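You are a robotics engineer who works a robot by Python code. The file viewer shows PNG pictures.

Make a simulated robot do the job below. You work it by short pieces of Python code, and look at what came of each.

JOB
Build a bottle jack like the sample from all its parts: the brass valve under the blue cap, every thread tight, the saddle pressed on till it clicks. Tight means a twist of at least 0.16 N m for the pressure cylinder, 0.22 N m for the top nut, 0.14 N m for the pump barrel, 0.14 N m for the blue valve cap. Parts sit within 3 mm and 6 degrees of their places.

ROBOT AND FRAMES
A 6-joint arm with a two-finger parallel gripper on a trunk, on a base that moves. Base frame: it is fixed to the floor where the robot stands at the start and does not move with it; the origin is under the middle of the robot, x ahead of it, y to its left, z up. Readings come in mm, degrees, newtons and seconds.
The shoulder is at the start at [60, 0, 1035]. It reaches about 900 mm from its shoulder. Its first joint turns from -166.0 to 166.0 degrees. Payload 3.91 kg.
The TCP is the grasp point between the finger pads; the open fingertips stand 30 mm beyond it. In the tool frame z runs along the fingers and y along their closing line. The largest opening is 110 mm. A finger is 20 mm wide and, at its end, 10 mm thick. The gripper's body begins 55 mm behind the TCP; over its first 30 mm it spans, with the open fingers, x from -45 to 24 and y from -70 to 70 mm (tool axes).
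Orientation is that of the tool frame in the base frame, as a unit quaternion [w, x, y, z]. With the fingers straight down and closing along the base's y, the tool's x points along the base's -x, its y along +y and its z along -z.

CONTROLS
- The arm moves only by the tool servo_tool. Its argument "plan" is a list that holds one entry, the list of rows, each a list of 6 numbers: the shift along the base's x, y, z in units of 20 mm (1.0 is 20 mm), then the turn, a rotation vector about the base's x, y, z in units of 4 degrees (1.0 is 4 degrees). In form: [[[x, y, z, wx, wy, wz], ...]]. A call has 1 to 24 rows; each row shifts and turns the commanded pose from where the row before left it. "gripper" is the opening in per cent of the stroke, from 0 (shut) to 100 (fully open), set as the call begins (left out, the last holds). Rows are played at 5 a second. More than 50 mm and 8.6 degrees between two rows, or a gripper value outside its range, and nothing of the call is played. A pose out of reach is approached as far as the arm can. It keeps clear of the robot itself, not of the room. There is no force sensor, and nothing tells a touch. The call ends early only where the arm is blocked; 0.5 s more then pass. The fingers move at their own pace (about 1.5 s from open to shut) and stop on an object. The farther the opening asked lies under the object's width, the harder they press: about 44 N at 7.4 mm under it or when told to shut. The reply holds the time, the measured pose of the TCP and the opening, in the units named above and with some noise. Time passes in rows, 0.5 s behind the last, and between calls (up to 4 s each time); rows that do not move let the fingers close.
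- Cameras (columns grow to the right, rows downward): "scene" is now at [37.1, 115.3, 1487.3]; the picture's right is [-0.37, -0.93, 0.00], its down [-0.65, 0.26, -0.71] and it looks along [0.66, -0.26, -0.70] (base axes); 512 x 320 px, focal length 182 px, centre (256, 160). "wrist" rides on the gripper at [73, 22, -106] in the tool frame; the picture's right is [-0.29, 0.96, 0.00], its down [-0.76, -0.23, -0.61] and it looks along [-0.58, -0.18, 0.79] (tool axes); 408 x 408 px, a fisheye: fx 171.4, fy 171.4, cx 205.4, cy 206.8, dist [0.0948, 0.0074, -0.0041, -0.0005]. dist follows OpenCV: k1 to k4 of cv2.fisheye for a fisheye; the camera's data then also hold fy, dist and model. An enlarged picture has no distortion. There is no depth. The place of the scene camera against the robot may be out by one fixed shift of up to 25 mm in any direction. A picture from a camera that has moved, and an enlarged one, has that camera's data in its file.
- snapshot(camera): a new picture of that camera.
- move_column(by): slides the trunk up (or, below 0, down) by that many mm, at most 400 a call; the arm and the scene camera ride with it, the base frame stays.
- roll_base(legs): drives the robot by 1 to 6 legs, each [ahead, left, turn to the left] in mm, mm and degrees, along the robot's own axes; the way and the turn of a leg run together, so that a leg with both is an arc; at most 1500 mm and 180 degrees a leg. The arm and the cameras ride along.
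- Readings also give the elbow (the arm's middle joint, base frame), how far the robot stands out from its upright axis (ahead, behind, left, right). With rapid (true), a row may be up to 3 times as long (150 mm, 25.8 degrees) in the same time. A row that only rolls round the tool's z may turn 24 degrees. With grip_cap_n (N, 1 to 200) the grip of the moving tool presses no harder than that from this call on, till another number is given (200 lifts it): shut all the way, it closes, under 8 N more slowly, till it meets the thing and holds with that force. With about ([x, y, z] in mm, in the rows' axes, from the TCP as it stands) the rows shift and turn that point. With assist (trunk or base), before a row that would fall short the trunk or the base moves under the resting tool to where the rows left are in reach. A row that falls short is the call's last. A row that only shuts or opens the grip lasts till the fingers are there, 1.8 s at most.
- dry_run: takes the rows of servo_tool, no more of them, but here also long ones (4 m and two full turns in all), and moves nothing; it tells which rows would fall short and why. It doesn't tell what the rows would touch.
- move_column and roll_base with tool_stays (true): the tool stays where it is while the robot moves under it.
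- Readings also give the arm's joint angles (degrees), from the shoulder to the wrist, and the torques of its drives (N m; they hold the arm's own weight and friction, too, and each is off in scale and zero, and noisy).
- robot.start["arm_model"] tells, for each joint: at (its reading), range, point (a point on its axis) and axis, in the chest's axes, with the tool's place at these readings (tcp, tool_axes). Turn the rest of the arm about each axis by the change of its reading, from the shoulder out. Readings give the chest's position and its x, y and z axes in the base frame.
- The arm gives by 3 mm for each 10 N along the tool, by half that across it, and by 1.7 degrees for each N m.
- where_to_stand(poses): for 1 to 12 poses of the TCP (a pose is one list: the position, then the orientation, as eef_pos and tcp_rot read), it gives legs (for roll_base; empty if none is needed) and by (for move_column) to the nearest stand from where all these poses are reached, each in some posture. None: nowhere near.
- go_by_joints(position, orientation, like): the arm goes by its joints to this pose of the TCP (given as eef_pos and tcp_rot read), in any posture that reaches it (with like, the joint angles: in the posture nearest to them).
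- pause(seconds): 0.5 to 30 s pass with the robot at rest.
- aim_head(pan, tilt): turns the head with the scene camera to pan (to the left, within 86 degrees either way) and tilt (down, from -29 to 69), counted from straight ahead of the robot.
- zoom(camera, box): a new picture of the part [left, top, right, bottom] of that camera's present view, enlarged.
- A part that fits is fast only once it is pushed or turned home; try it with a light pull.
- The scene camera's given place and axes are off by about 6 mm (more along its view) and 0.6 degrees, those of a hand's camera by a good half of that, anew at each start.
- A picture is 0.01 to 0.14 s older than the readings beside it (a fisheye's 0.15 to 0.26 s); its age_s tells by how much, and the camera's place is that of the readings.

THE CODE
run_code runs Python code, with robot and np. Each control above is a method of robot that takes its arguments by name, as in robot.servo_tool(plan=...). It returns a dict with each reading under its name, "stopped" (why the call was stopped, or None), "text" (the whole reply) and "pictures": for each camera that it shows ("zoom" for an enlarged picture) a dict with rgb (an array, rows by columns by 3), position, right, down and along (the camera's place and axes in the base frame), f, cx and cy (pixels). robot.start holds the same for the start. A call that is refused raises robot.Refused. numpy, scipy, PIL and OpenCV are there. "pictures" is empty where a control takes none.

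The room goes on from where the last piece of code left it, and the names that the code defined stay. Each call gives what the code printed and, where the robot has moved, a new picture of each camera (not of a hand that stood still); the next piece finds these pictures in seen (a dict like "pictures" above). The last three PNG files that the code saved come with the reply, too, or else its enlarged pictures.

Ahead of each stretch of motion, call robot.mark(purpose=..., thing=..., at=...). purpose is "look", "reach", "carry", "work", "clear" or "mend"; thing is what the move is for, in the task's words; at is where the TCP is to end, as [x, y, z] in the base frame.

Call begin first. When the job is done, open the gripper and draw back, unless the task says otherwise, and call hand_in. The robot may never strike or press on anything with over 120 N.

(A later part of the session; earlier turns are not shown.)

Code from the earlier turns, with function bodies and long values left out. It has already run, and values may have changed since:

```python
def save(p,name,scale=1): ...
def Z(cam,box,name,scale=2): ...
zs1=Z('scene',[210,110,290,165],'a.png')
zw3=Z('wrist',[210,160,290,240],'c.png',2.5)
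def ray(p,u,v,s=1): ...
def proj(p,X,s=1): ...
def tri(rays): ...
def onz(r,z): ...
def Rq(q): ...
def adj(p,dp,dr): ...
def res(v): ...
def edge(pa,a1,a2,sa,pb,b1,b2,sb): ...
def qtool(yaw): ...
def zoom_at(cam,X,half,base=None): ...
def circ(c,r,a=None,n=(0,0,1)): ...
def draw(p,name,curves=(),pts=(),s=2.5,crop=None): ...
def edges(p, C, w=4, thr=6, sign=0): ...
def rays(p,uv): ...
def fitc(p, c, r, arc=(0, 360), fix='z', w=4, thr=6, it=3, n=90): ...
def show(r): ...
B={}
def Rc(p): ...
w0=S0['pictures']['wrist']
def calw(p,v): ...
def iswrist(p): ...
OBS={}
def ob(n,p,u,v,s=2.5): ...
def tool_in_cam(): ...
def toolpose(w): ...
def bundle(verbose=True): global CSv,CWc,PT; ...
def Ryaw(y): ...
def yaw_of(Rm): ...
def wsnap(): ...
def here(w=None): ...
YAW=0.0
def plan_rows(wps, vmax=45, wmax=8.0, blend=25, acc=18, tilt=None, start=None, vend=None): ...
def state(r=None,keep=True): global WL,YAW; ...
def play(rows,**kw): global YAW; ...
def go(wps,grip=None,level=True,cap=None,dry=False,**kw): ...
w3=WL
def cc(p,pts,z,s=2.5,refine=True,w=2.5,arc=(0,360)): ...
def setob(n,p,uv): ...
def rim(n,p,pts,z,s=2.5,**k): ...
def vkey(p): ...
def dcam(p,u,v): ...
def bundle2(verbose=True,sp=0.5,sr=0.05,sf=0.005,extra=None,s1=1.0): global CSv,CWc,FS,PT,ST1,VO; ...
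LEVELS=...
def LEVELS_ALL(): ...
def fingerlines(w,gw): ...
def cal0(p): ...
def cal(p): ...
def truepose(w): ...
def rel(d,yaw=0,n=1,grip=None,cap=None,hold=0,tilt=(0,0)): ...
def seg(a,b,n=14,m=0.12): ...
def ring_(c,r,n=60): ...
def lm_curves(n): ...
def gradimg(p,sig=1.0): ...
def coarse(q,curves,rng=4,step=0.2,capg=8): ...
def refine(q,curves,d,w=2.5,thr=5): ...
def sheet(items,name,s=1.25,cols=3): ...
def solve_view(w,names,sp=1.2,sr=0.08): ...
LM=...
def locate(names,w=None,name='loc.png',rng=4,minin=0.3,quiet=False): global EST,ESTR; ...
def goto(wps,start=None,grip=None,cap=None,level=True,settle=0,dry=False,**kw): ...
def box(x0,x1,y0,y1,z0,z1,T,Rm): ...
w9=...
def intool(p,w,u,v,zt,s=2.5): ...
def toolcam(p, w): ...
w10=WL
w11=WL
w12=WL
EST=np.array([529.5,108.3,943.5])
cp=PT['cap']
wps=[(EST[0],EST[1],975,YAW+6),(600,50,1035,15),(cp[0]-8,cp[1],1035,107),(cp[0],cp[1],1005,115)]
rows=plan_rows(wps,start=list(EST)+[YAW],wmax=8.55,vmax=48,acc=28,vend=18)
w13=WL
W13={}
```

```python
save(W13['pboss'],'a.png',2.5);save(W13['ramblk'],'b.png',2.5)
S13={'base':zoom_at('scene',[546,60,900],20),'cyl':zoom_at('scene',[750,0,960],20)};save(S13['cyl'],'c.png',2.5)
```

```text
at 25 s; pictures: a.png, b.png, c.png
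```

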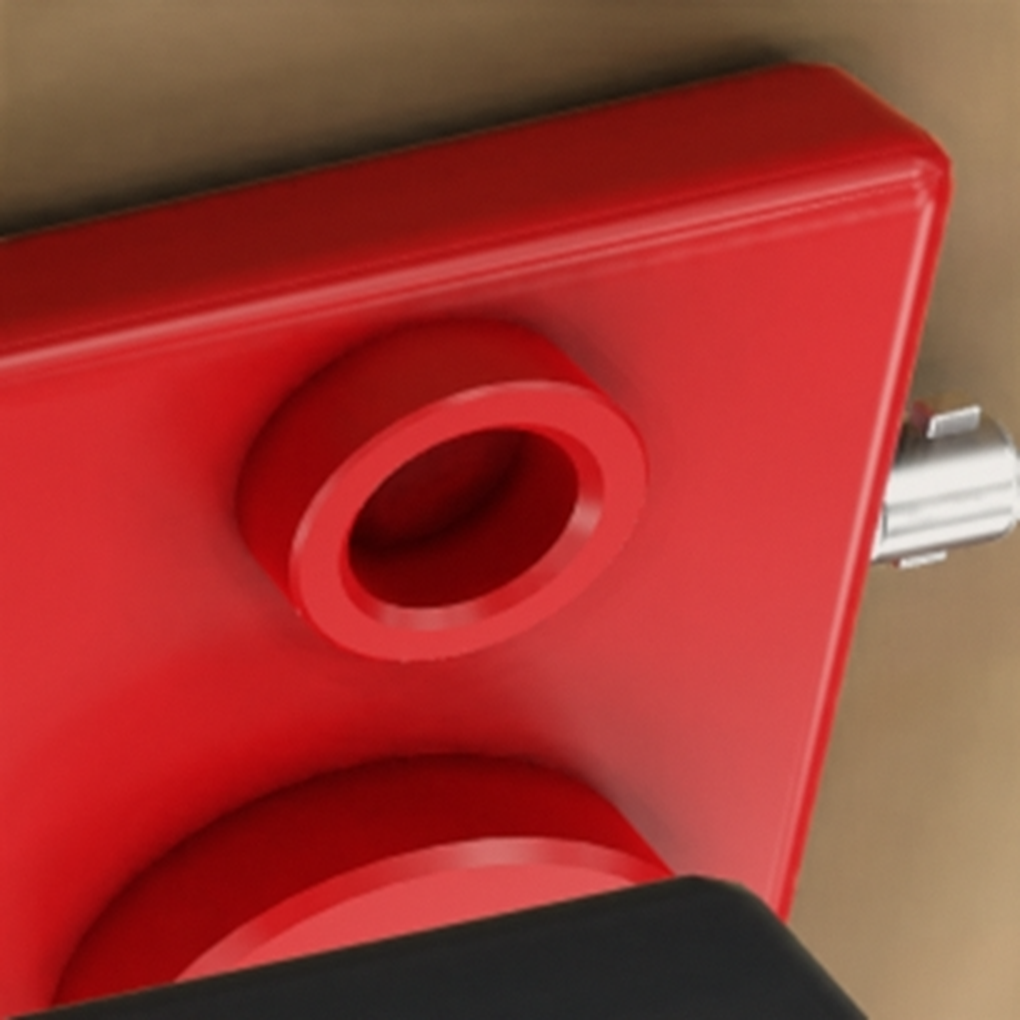

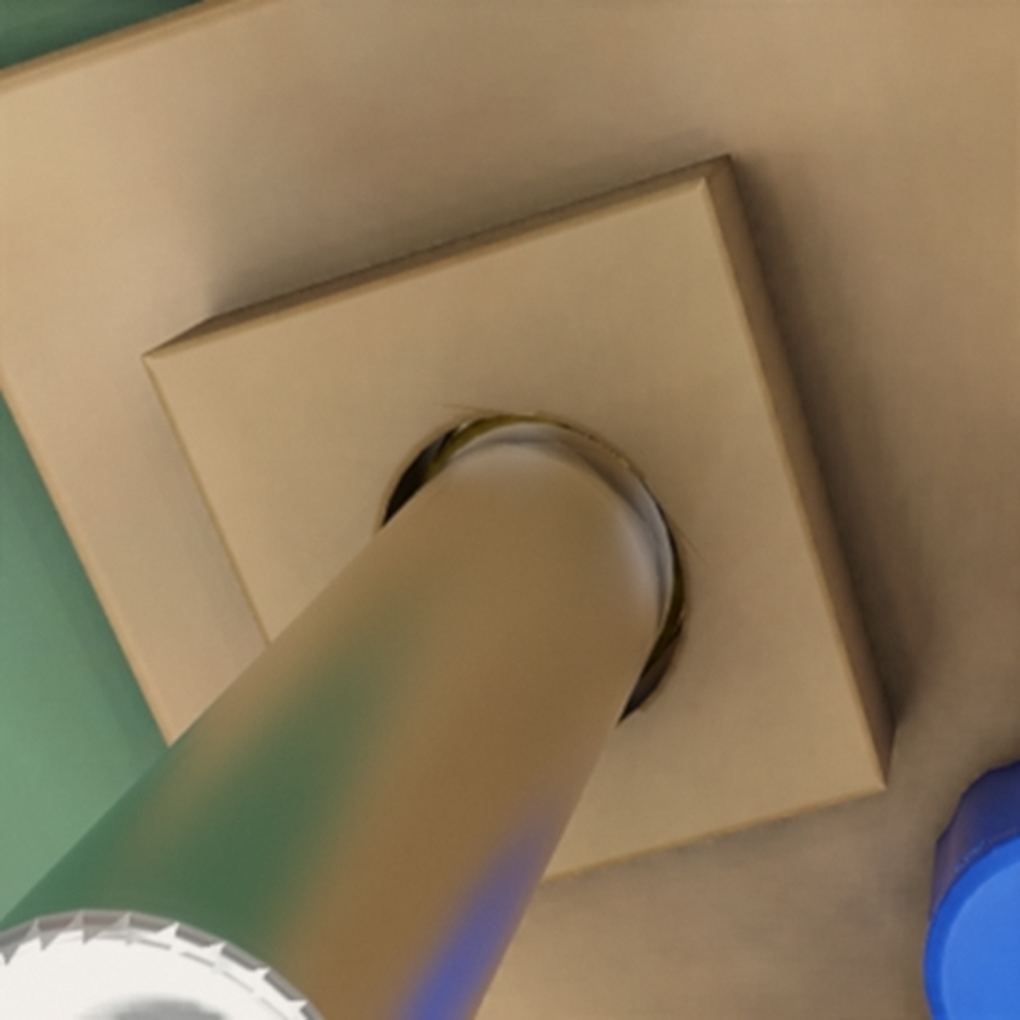

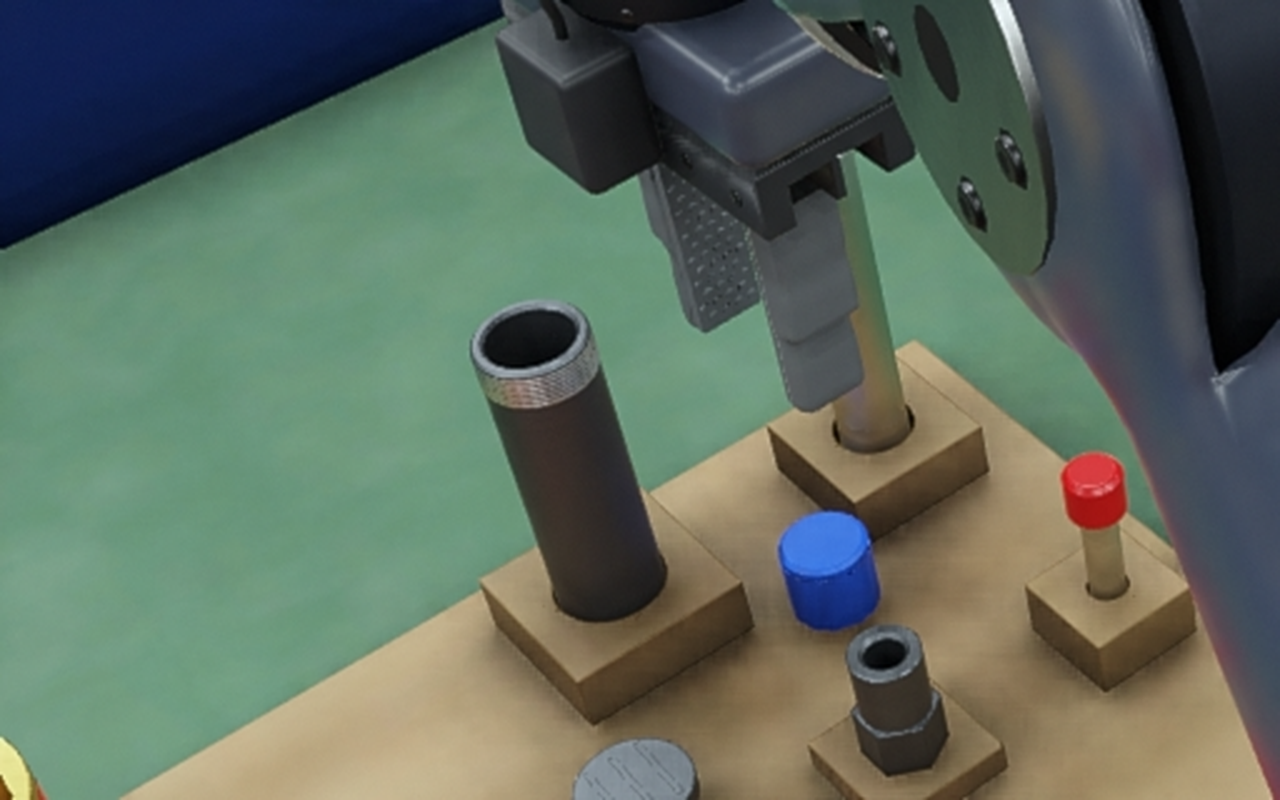

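```python
# drop weak outline-based observations of the valve block
OBS['vNR']=[o for o in OBS['vNR'] if vkey(o[0]) in (vkey(w0),vkey(w3),vkey(B['base']))]
bad={vkey(x) for x in (w9,w10,w11,w12)}
for n in OBS: OBS[n]=[o for o in OBS[n] if vkey(o[0]) not in bad]
rim('cap',W13['cap'],[(510,408),(364,545),(505,687),(649,545)],895)
rim('barreltop',W13['barrel'],[(590,595),(475,700),(550,772),(666,660)],918)
rim('plunger',W13['plunger'],[(595,537),(495,660),(550,728),(658,610)],933,refine=False)
rim('ramtop',W13['ram'],[(495,572),(428,640),(540,741),(606,675)],1007,refine=False)
rim('pboss',W13['pboss'],[(515,421),(340,560),(420,631),(604,490)],899.4,refine=False)
ob('bNR',W13['barrel'],661,208);ob('bFR',W13['barrel'],183,333);ob('bFL',W13['barrel'],237,749)
ob('cNR',W13['cap'],487,805);ob('cNRb',W13['cap'],487,713)
ob('rNL',W13['cap'],303,338);ob('rNL',W13['ramblk'],885,790);ob('rNR',W13['ramblk'],706,177);ob('rFR',W13['ramblk'],143,357)
ob('rNL',B['cyl'],922,388);ob('rNR',B['cyl'],1046,313);ob('rFL',B['cyl'],832,311);ob('rFL',zs1,331,335,2);ob('rNR',zs1,479,337,2)
ob('pNR',W13['plunger'],601,330);ob('pFR',W13['plunger'],243,445);ob('pFL',W13['plunger'],287,828)
ob('pNR',B['cyl'],1256,473);ob('pFL',B['cyl'],1089,472);ob('pFL',zw3,456,840);ob('pNR',zw3,264,828)
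LEVELS+= [['rNL','rNR','rFL'],['pNR','pFL']]
ob('cyltop',S13['cyl'],532,337);ob('cap',S13['cyl'],825,541);ob('barreltop',S13['cyl'],884,654);ob('cNL',S13['cyl'],584,682);ob('cNR',S13['cyl'],743,583)
bundle2(verbose=['cap','barreltop','plunger','ramtop','pboss','cyltop','stud','boss','rNL','rNR','rFL','pNR','pFL','cNR','cNRb','bNR','bFR','sleeve top','saddle'],sp=1.1,sr=0.08,s1=0.5,sf=0.002)
EST,ESTR=truepose(w13);print(EST)
for n in('cap','ramtop','cyltop'): print(n,ESTR.T@(PT[n]-EST))
draw(cal(S13['cyl']),'a.png',box(-23,23,-55,55,-55,-105,EST,ESTR)+box(-45,-23,-22,22,-70,-102,EST,ESTR))
draw(cal(W13['cyl']),'b.png',[circ(PT['cyltop'],14.5),circ(PT['cyltop'],12.7)])
```

```text
cap [742.52 -37.76 895.  ] r 11.63 med 0.03 [506.37 553.05]
barreltop [669.82 -43.93 918.  ] r 7.20 med 0.01 [569.95 685.84]
plunger [ 697.88 -113.45  933.  ] r 6.73 med 0.00 [575.88 635.13]
ramtop [ 793.42  -62.37 1007.  ] r 4.53 med 0.00 [517.58 658.49]
pboss [575.73  -0.13 899.4 ] r 9.60 med 0.00 [470.71 527.98]
cost 63.6 scene [ 1.6  16.35 -3.43  0.46 -0.48  0.45] wrist [-3.11 -3.35 -3.45  0.01  0.31  0.27] [0.3  0.3  0.43 0.11 0.1  0.08] f% [-0.    0.01] stand1 [ 0.13 -0.1  -0.   -0.01]
   s [  37.1  115.3 1487.3] [-0.13 -0.12 -0.15 -0.01 -0.01 -0.01]
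   w [ 337.  -110.9 1252.3] [ 0.37 -0.69 -0.89 -0.01  0.06 -0.04]
   w [ 452.8  198.7 1090.7] [ 0.59  0.5   0.58  0.01 -0.03 -0.01]
   w [ 457.5  197.6 1025.3] [-1.7  -1.08  0.63 -0.03  0.01 -0.03]
   s [ 149.8  -35.1 1487.3] [0.19 0.04 0.   0.   0.01 0.01]
   w [ 458.8  199.8 1026.8] [-2.2  -0.39 -0.77  0.07 -0.01  0.03]
   w [ 460.5  126.6 1071.8] [ 0.04  0.94 -0.75  0.01  0.01 -0.  ]
   w [ 518.9  211.5 1027.6] [ 1.04  0.09  0.7  -0.02 -0.02 -0.01]
   w [ 520.   209.5 1018.4] [ 0.15  0.58  0.71 -0.01 -0.01 -0.  ]
   w [ 451.  -261.8 1252.6] [-1.07  0.29 -0.71 -0.02  0.03  0.04]
   w [ 753.1 -114.  1109.8] [ 0.5  -0.76  0.08 -0.    0.01  0.  ]
   s [ 150.8  -34.2 1487.2] [-0.02  0.09  0.14  0.02 -0.01  0.01]
   s [ 150.   -33.7 1487.2] [-0.04  0.05 -0.01  0.    0.    0.  ]
sleeve top [450.15 176.16 969.26] [0.56 0.52 0.66] [0.6 0.3 0.3 0.4 0.5 1.2 0.8 0.7 0.3]
stud [532.   104.05 909.33] [0.53 0.49 0.7 ] [1.6 1.8 0.4 0.7 0.5 0.2 0.2 0.4 0.8 0.2 0.3]
barreltop [670.79 -45.07 919.17] [0.67 0.57 0.72] [0.7 0.2 0.4 1.3 0.2 1.1]
boss [553.93  51.85 902.57] [0.56 0.51 0.72] [0.7 2.  1.6 1.1 0.8 0.4 0.3 0.3]
pboss [576.09  -0.81 899.55] [0.56 0.53 0.71] [0.4 0.2 1.  0.7 0.7 0.4 0.3 0.4]
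saddle [679.35  29.   885.09] [0.85 0.65 1.  ] [0.1 0.3 0.3]
cap [742.92 -38.79 895.37] [0.78 0.66 0.88] [1.5 1.1 0.6 1.1 0.7]
cyltop [756.53  23.02 986.7 ] [2.68 0.66 2.16] [0.1 0.1 0.2]
plunger [ 699.63 -114.24  936.87] [0.79 0.63 0.87] [1.1 0.8 0.1]
ramtop [ 793.06  -64.38 1009.39] [0.94 0.7  0.8 ] [0.2 0.5 0.1]
bNR [660.23 -71.03 879.21] [0.7  0.58 0.77] [0.8 0.6 0.5 0.3]
bFR [696.69 -55.7  879.26] [0.73 0.61 0.78] [1.6 0.7 0.4]
cNR [740.96 -13.42 889.63] [0.75 0.63 0.84] [0.6 0.7 0.1 0.1 0.7]
cNRb [740.94 -13.52 870.56] [0.76 0.64 0.84] [0.9 0.9 0.2 0.9]
rNL [761.26 -51.45 889.03] [0.8  0.67 1.01] [0.2 0.6 1.5]
rNR [779.64 -95.84 888.99] [0.86 0.7  1.01] [0.2 0.9 1.8]
rFL [804.95 -33.06 889.03] [1.28 0.82 1.03] [0.6 0.6]
pNR [ 690.49 -136.89  889.36] [0.79 0.66 0.81] [0.3 0.4 0.6]
pFL [708.98 -91.27 889.35] [0.77 0.64 0.81] [0.  0.9 0.7]
known [0.5 0.6 1.8 0.8 1.5 0.5 2.4 1.2 1.  1.9 0.5 1.1 1.9]
[ 742.9   -39.25 1003.7 ]
cap [ -0.63  -0.34 108.33]
ramtop [ 43.97 -34.86  -5.64]
cyltop [-50.73 -38.67  16.84]
at 25 s; pictures: a.png, b.png
```

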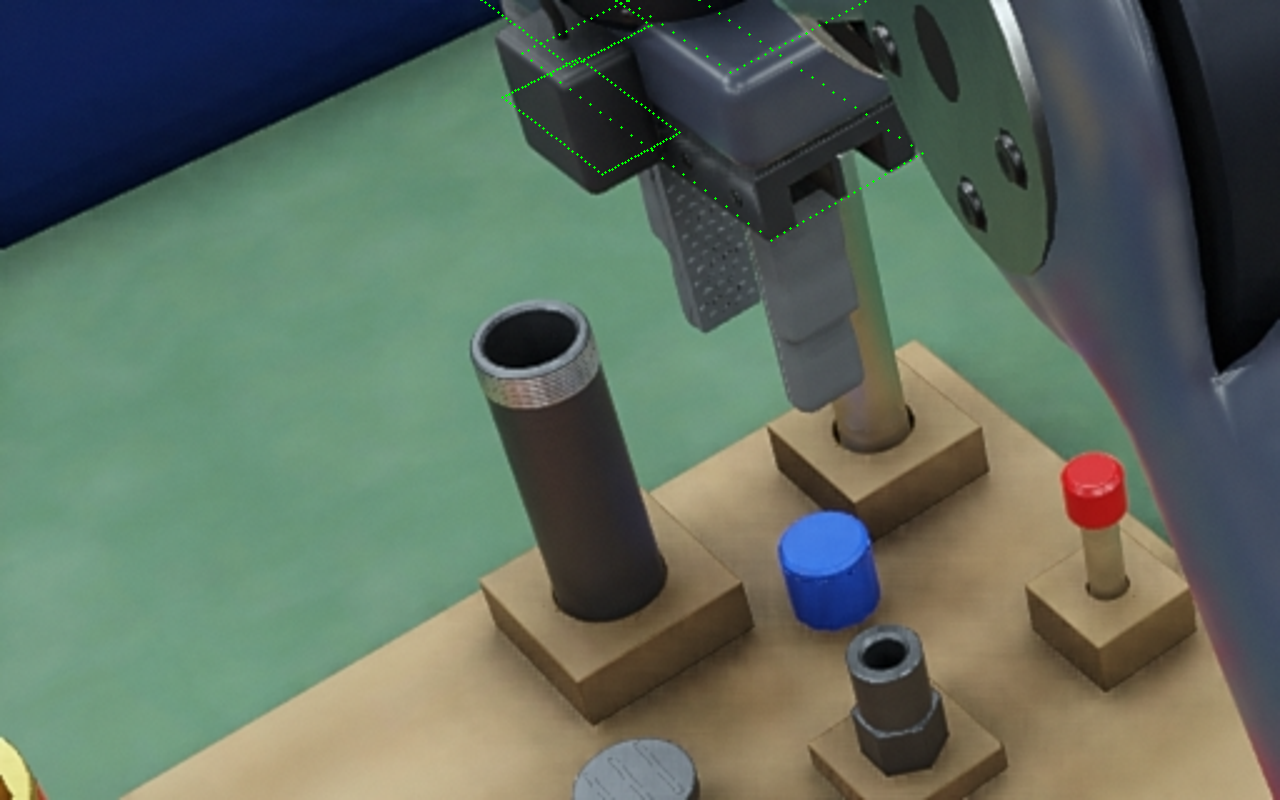

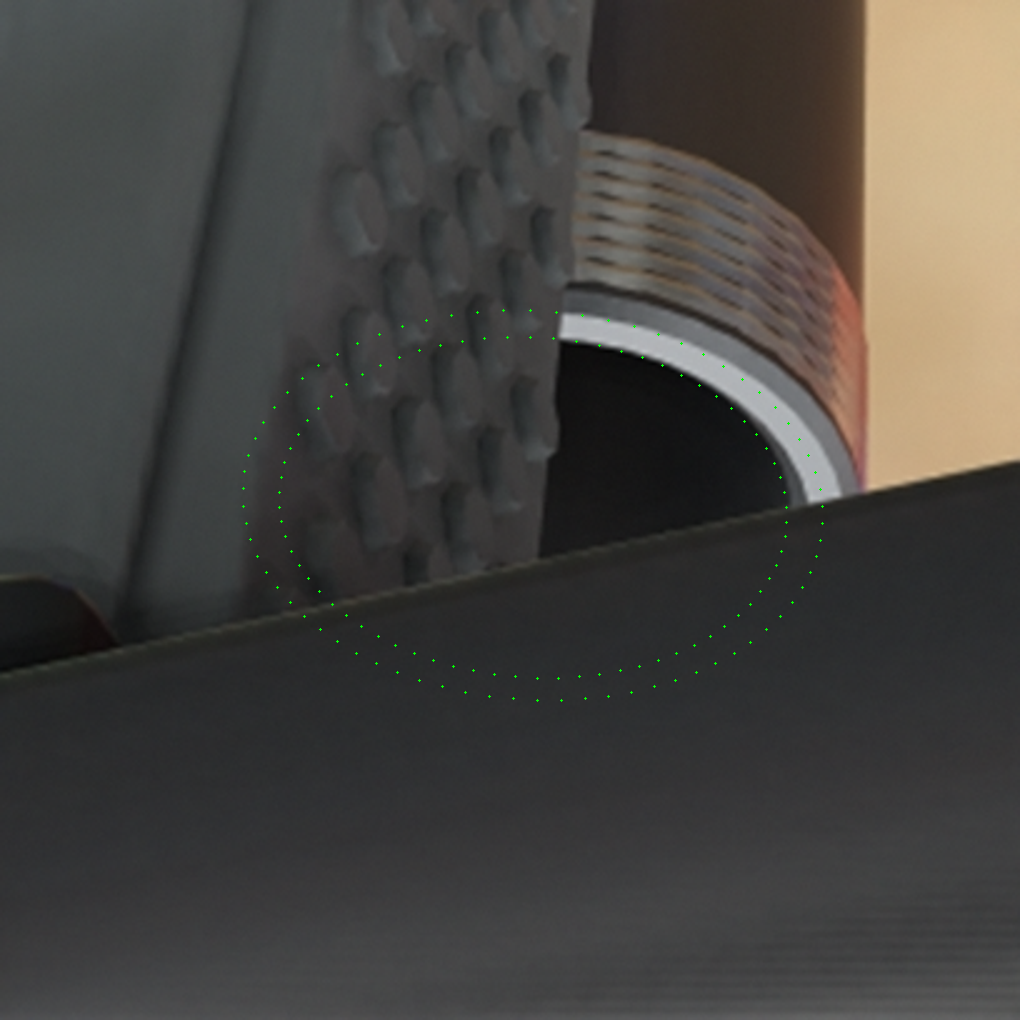

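```python
cp=PT['cap']
LM['cap']=dict(r=[(11.6,0)]);LM['barreltop']=dict(r=[(7.17,0),(10.1,0)]);LM['plunger']=dict(r=[(6.6,0)])
robot.mark(purpose='reach',thing='blue valve cap',at=[round(cp[0]),round(cp[1]),907])
r=goto([(cp[0],cp[1],985,118),(cp[0],cp[1],907,118)],vmax=25,acc=12,vend=6)
w14=WL
locate(['cap','barreltop','pboss'])
print('cap in tool',ESTR.T@(cp-EST))
```

```text
rows 7 aim [742.92 -38.79 907.   118.  ]
t 26.8 stop None eef [742.0, -40.1, 908.1] w 37.6 q [-10.8, 54.6, 0.0, 58.1, 0.2, 67.3, -107.1] tq [1.74, -19.86, 0.01, -7.3, 0.07, -0.03, 0.0] chest z 1034.8
   TCP [741.47 -39.32 905.87] yaw 117.86 tilt [ 0.13 -0.03]
   cap [-0.04  0.  ] in 0.47; barreltop [ 1.33 -0.26] in 0.12; pboss [ 1.1  -1.43] in 0.13
   view offset [-0.93  0.17  0.22  0.    0.01  0.  ] sd [0.27 0.71 1.02]
   TRUE TCP [740.52 -39.14 906.09] yaw 117.87 tilt [ 0.14 -0.03]
cap in tool [ 0.83 -2.27 10.73]
at 27 s; pictures: scene, wrist, loc.png
```

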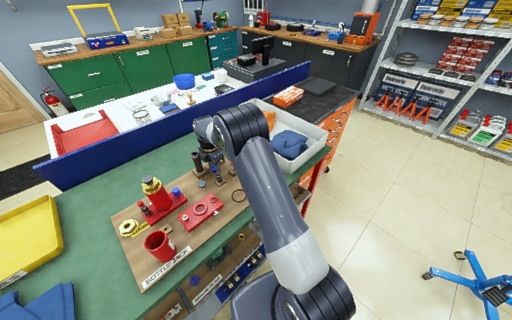

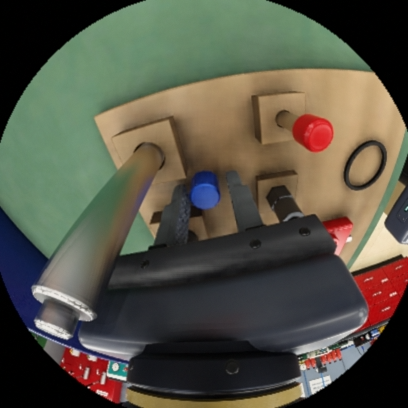

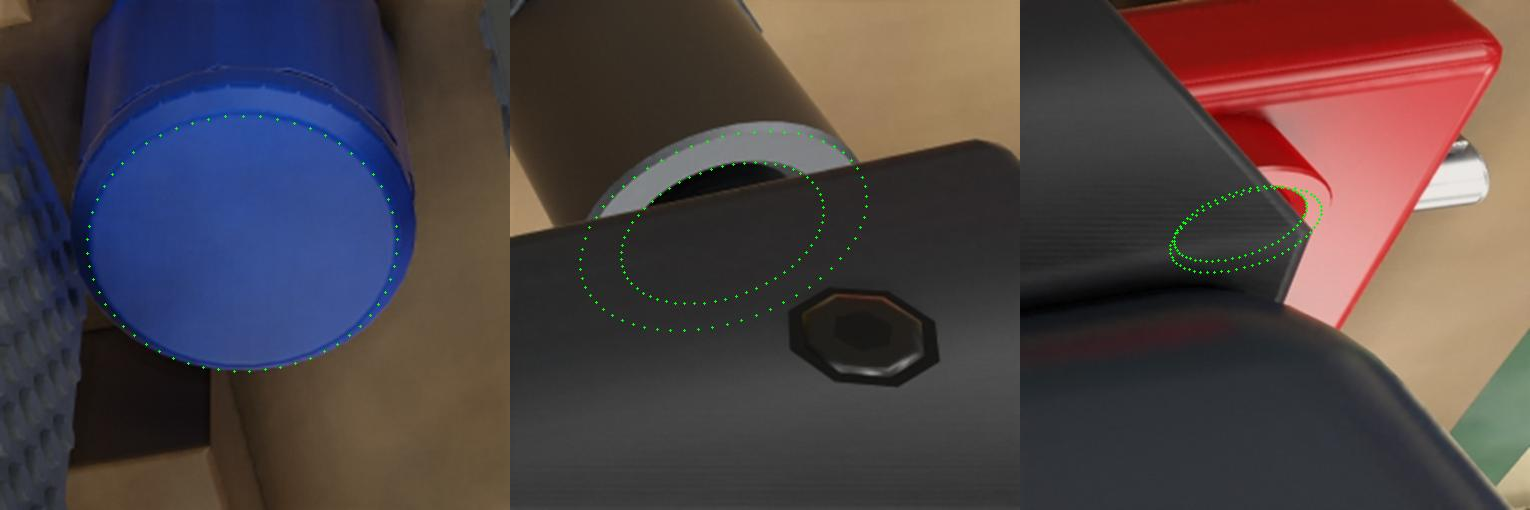

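```python
W14={'p':zoom_at('wrist',[699,-114,905],38,w14),'r':zoom_at('wrist',[780,-70,885],35,w14),'cap':zoom_at('wrist',cp-[0,0,8],22,w14)}
save(W14['p'],'a.png',2.5);save(W14['r'],'b.png',2.5);save(W14['cap'],'c.png',2.5)
```

```text
at 27 s; pictures: a.png, b.png, c.png
```

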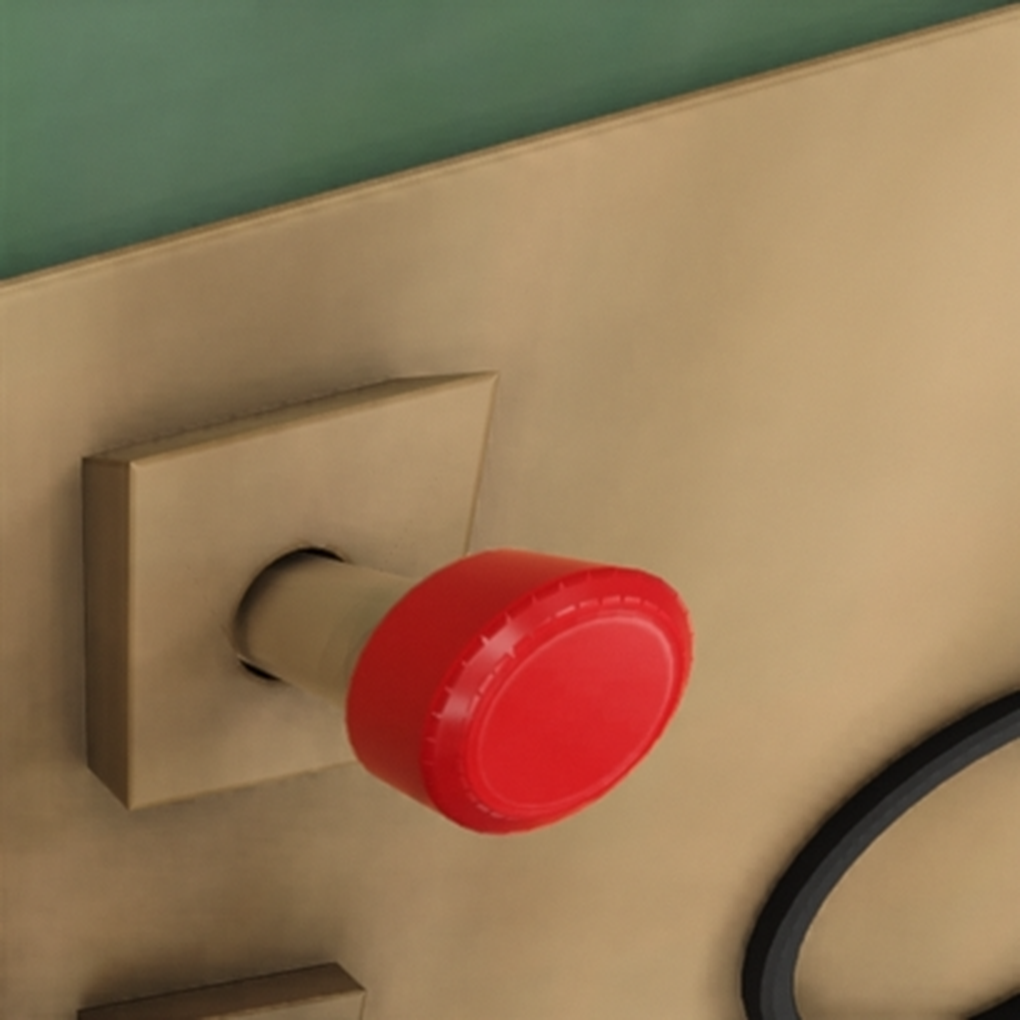

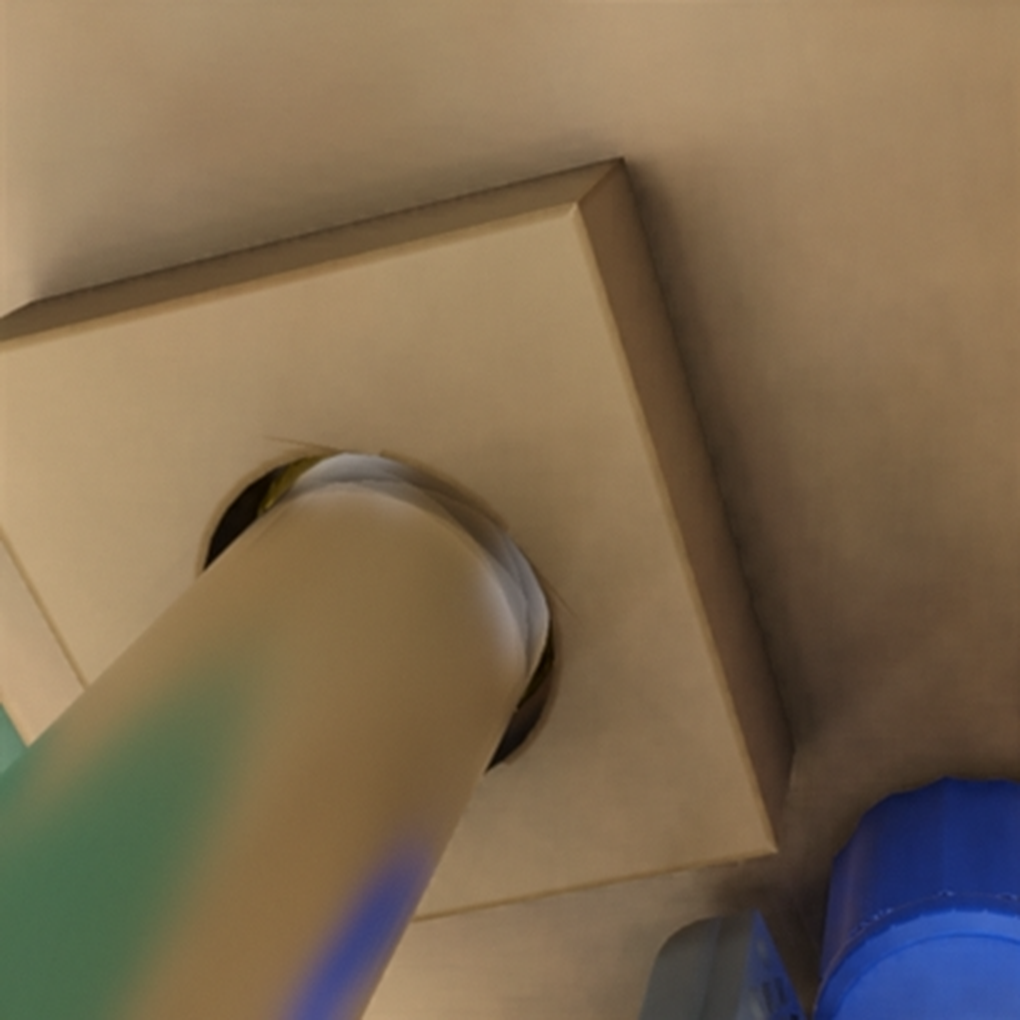

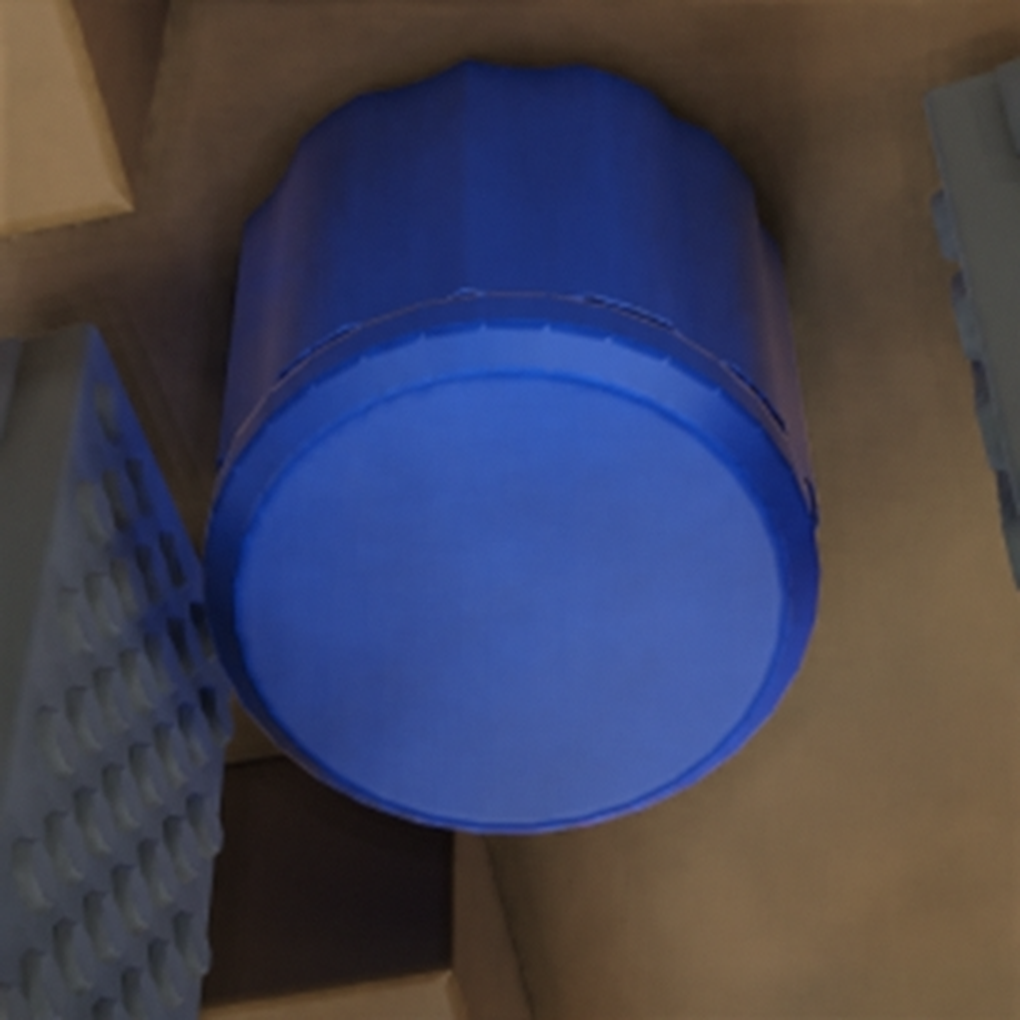

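```python
for n in('cap','barreltop','pboss'): OBS[n]=[o for o in OBS[n] if vkey(o[0])!=vkey(w14)]
ob('pNR',W14['p'],498,373);ob('pFR',W14['p'],131,463);ob('pFL',W14['p'],131,808);ob('bNR',W14['p'],365,992)
ob('rNR',W14['r'],577,205);ob('rNL',W14['r'],777,852);ob('cNR',W14['cap'],450,972)
rim('cap',W14['cap'],[(510,375),(238,600),(510,822),(783,600)],895.4,refine=False)
rim('plunger',W14['p'],[(625,615),(478,765),(525,810),(672,660)],936.9,refine=False)
LEVELS[-1].append('pFR')
bundle2(verbose=['cap','plunger','pNR','pFR','pFL','rNR','rNL','cNR','bNR'],sp=1.1,sr=0.08,s1=0.5,sf=0.002)
EST,ESTR=truepose(w14);print(EST,'cap in tool',ESTR.T@(PT['cap']-EST))
```

```text
cap [743.03 -39.32 895.4 ] r 11.36 med 0.00 [510.64 609.44]
plunger [ 700.53 -113.35  936.9 ] r 6.25 med 0.00 [572.98 717.89]
cost 66.8 scene [ 1.55 16.27 -3.33  0.46 -0.48  0.47] wrist [-3.12 -3.35 -3.5   0.01  0.32  0.25] [0.29 0.29 0.42 0.1  0.1  0.08] f% [-0.01 -0.01] stand1 [ 0.15 -0.09 -0.   -0.01]
   s [  37.1  115.3 1487.3] [-0.18 -0.13 -0.16 -0.01 -0.01 -0.01]
   w [ 337.  -110.9 1252.3] [ 0.4  -0.72 -0.95 -0.01  0.06 -0.05]
   w [ 452.8  198.7 1090.7] [ 0.62  0.61  0.42  0.01 -0.03 -0.01]
   w [ 457.5  197.6 1025.3] [-1.67 -0.97  0.43 -0.02  0.01 -0.03]
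   s [ 149.8  -35.1 1487.3] [ 0.24  0.05 -0.01  0.    0.01  0.01]
   w [ 458.8  199.8 1026.8] [-2.17 -0.29 -0.97  0.08 -0.01  0.03]
   w [ 460.5  126.6 1071.8] [ 0.09  1.04 -0.92  0.01  0.01  0.  ]
   w [ 518.9  211.5 1027.6] [ 1.09  0.22  0.52 -0.01 -0.02 -0.01]
   w [ 520.   209.5 1018.4] [ 0.2   0.7   0.53 -0.01 -0.01 -0.  ]
   w [ 451.  -261.8 1252.6] [-0.93  0.24 -0.78 -0.02  0.03  0.03]
   w [ 753.1 -114.  1109.8] [ 0.7  -0.62 -0.11 -0.01  0.    0.01]
   s [ 150.8  -34.2 1487.2] [-0.02  0.09  0.16  0.02 -0.01  0.01]
   w [ 755.9 -114.7 1011.7] [-0.5  -0.64  1.74  0.02  0.01 -0.  ]
   s [ 150.   -33.7 1487.2] [-0.02  0.05 -0.    0.    0.    0.  ]
cap [743.17 -38.75 895.  ] [0.67 0.6  0.8 ] [1.4 1.  0.5 1.6 0.7 0.2]
plunger [ 699.85 -114.13  936.89] [0.7  0.56 0.75] [1.4 0.4 0.5 0.5]
bNR [660.43 -70.94 878.94] [0.62 0.52 0.73] [0.8 0.6 0.6 0.2 0.4]
cNR [741.21 -13.32 889.23] [0.66 0.58 0.78] [0.5 0.8 0.2 0.4 0.6 0.5]
rNL [761.44 -51.36 888.95] [0.7  0.61 0.92] [0.4 0.6 1.5 0.5]
rNR [779.9  -95.68 888.9 ] [0.75 0.61 0.93] [0.5 0.7 2.1 0.4]
pNR [ 690.72 -136.85  889.05] [0.7  0.58 0.76] [0.2 0.3 0.6 0.1]
pFR [ 722.76 -123.43  889.04] [0.72 0.59 0.78] [0.5 0.5]
pFL [709.21 -91.3  889.03] [0.68 0.57 0.76] [0.5 1.  0.5 0.7]
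known [0.5 0.6 1.8 0.9 1.6 0.4 2.3 1.2 1.  1.9 0.5 1.1 2. ]
[740.95 -39.92 907.64] cap in tool [ 0.03 -2.49 12.65]
at 27 s; pictures: none, as the robot has not moved
```

```python
robot.mark(purpose='reach',thing='blue valve cap',at=[741,-40,908])
r=rel([0,0,0],grip=21)
w15=WL
def tz(w,c,h):
    T,Rm=toolpose(w);return zoom_at('wrist',T+Rm@np.array(c,float),h,w)
W15={'cap':tz(w15,[0,0,22],24)}
qt=toolcam(W15['cap'],w15)
c,r_,e,m=fitc(qt,[0,-0.3,-12.65],11.45,fix='none',w=5);print(c,m)
draw(qt,'a.png',[circ(c,11.45),circ(c-[0,0,1.5],13),circ(c-[0,0,24.8],13)])
```

```text
t 27.9 stop None eef [741.6, -40.0, 908.2] w 25.8 q [-10.8, 54.6, 0.0, 58.0, 0.2, 67.5, -107.0] tq [1.46, -19.63, -0.02, -7.25, 0.08, 0.09, 0.01] chest z 1034.8
   TCP [741.06 -39.18 906.08] yaw 117.86 tilt [0.05 0.08]
[  0.82  -0.52 -12.65] 0.10359094007757896
at 28 s; pictures: scene, wrist, a.png
```

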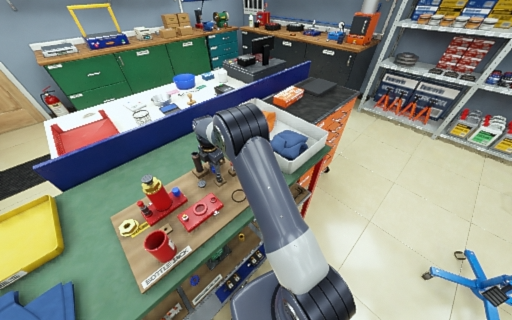

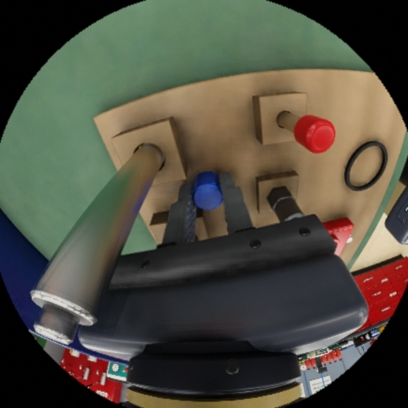

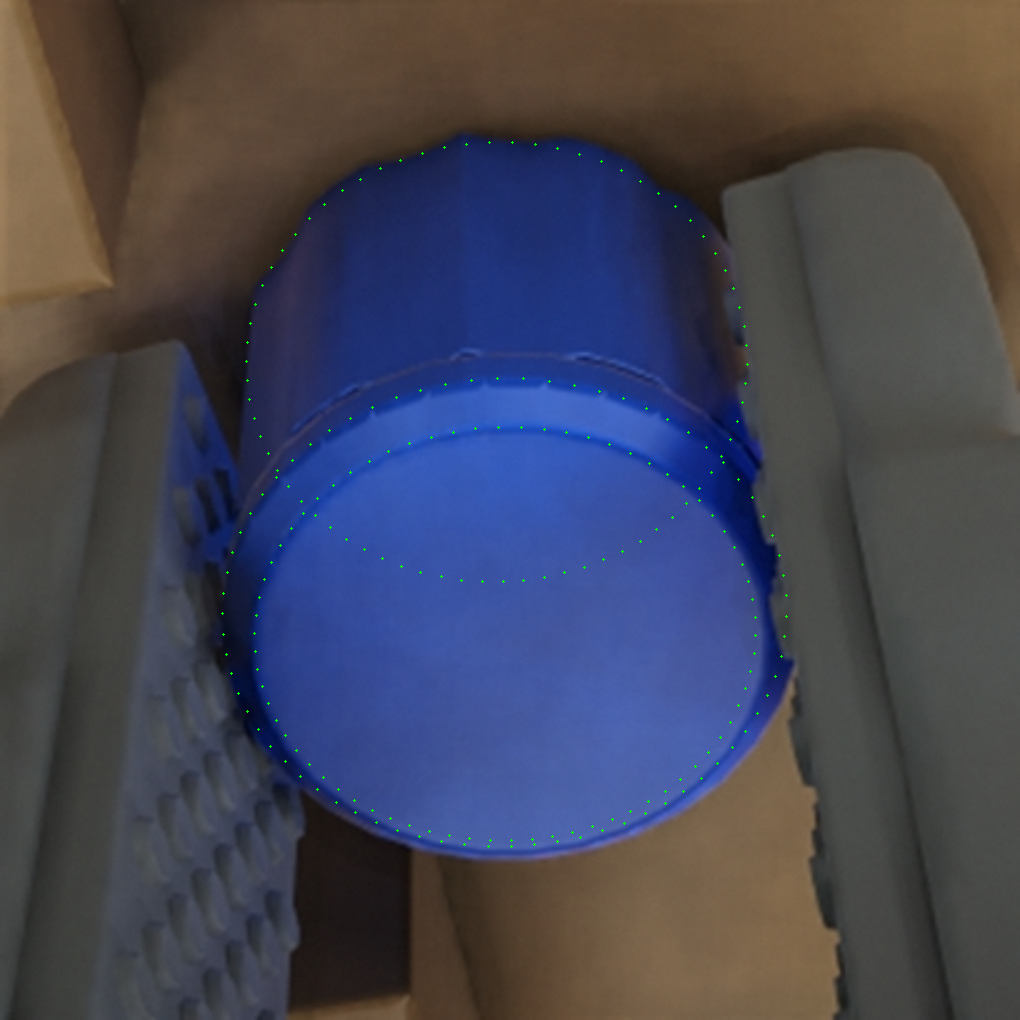

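```python
HC=np.array([-0.9,-0.3,0]);st=PT['stud'];Y0=200
tg=st-Ryaw(Y0)@HC;tg[2]=962.5
robot.mark(purpose='carry',thing='blue valve cap',at=[round(x) for x in tg])
r=goto([(EST[0],EST[1],985,YAW),(tg[0]+12,tg[1]-8,985,Y0-6),(*tg,Y0)],vmax=42,acc=16,vend=7,blend=[28,18],wmax=8.4)
w16=WL;W16={'cap':tz(w16,[0,0,45],26)};save(W16['cap'],'a.png',2.5)
```

```text
rows 16 aim [533.02 104.17 962.5  200.  ]
t 31.4 stop None eef [533.8, 104.3, 963.5] w 25.8 q [-35.2, 31.4, 0.0, 88.1, 0.0, 60.8, -164.9] tq [1.76, -13.51, 0.02, -6.55, 0.14, 0.0, -0.04] chest z 1034.8
   TCP [532.44 104.9  962.59] yaw 200.09 tilt [-0.22  0.35]
at 31 s; pictures: scene, wrist, a.png
```

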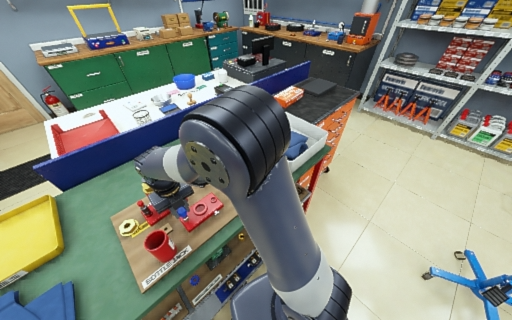

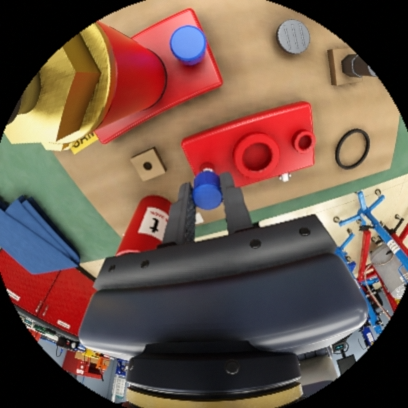

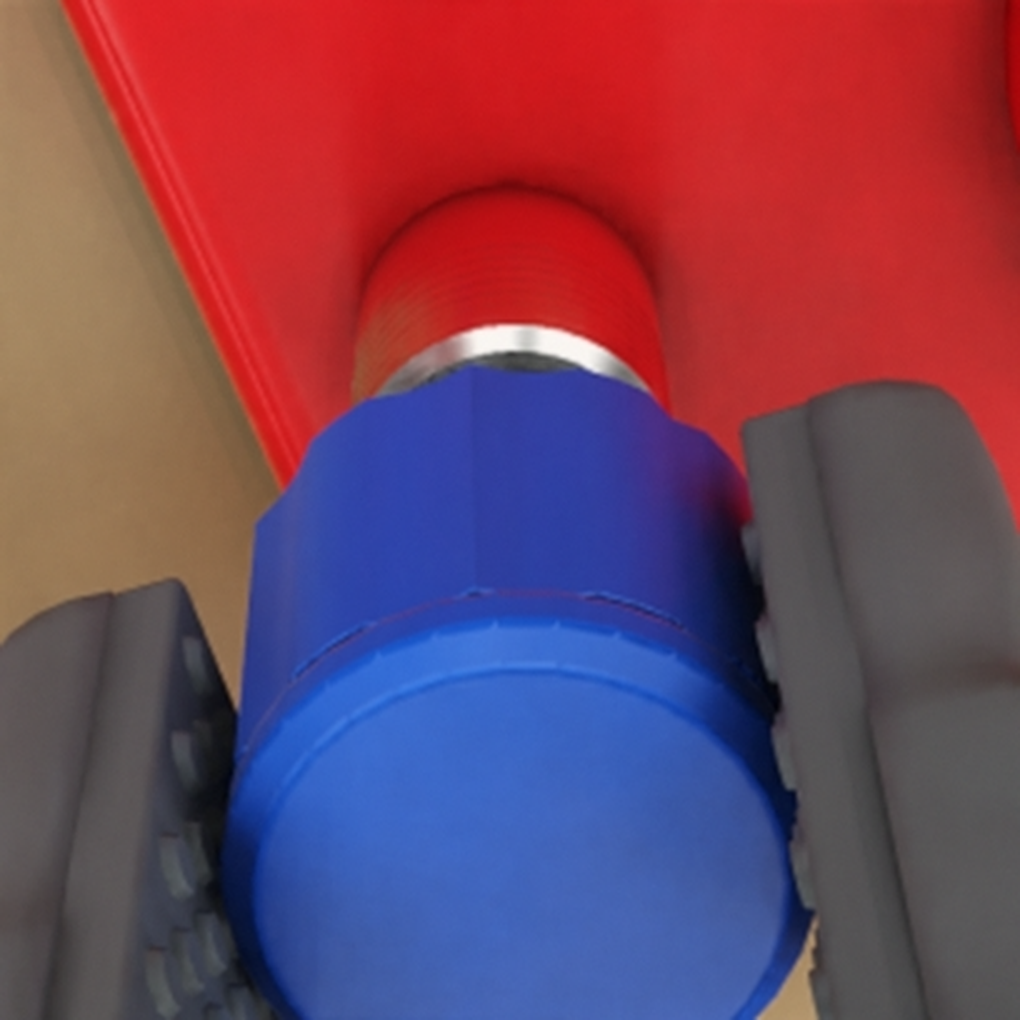

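```python
for n,(X,h) in dict(boss=(PT['boss'],32),pboss=(PT['pboss'],18),scap=(PT['s cap'],22),saddle=(PT['saddle'],24),vb=([528,175,878],28)).items(): W16[n]=zoom_at('wrist',X,h,w16)
def multi(ps,name,s=1.875,cols=2):
    sheet([(p,[]) for p in ps],name,s=s,cols=cols)
multi([W16[k] for k in('boss','pboss','scap','saddle')],'a.png')
save(W16['vb'],'b.png',2.5)
```

```text
at 31 s; pictures: a.png, b.png
```

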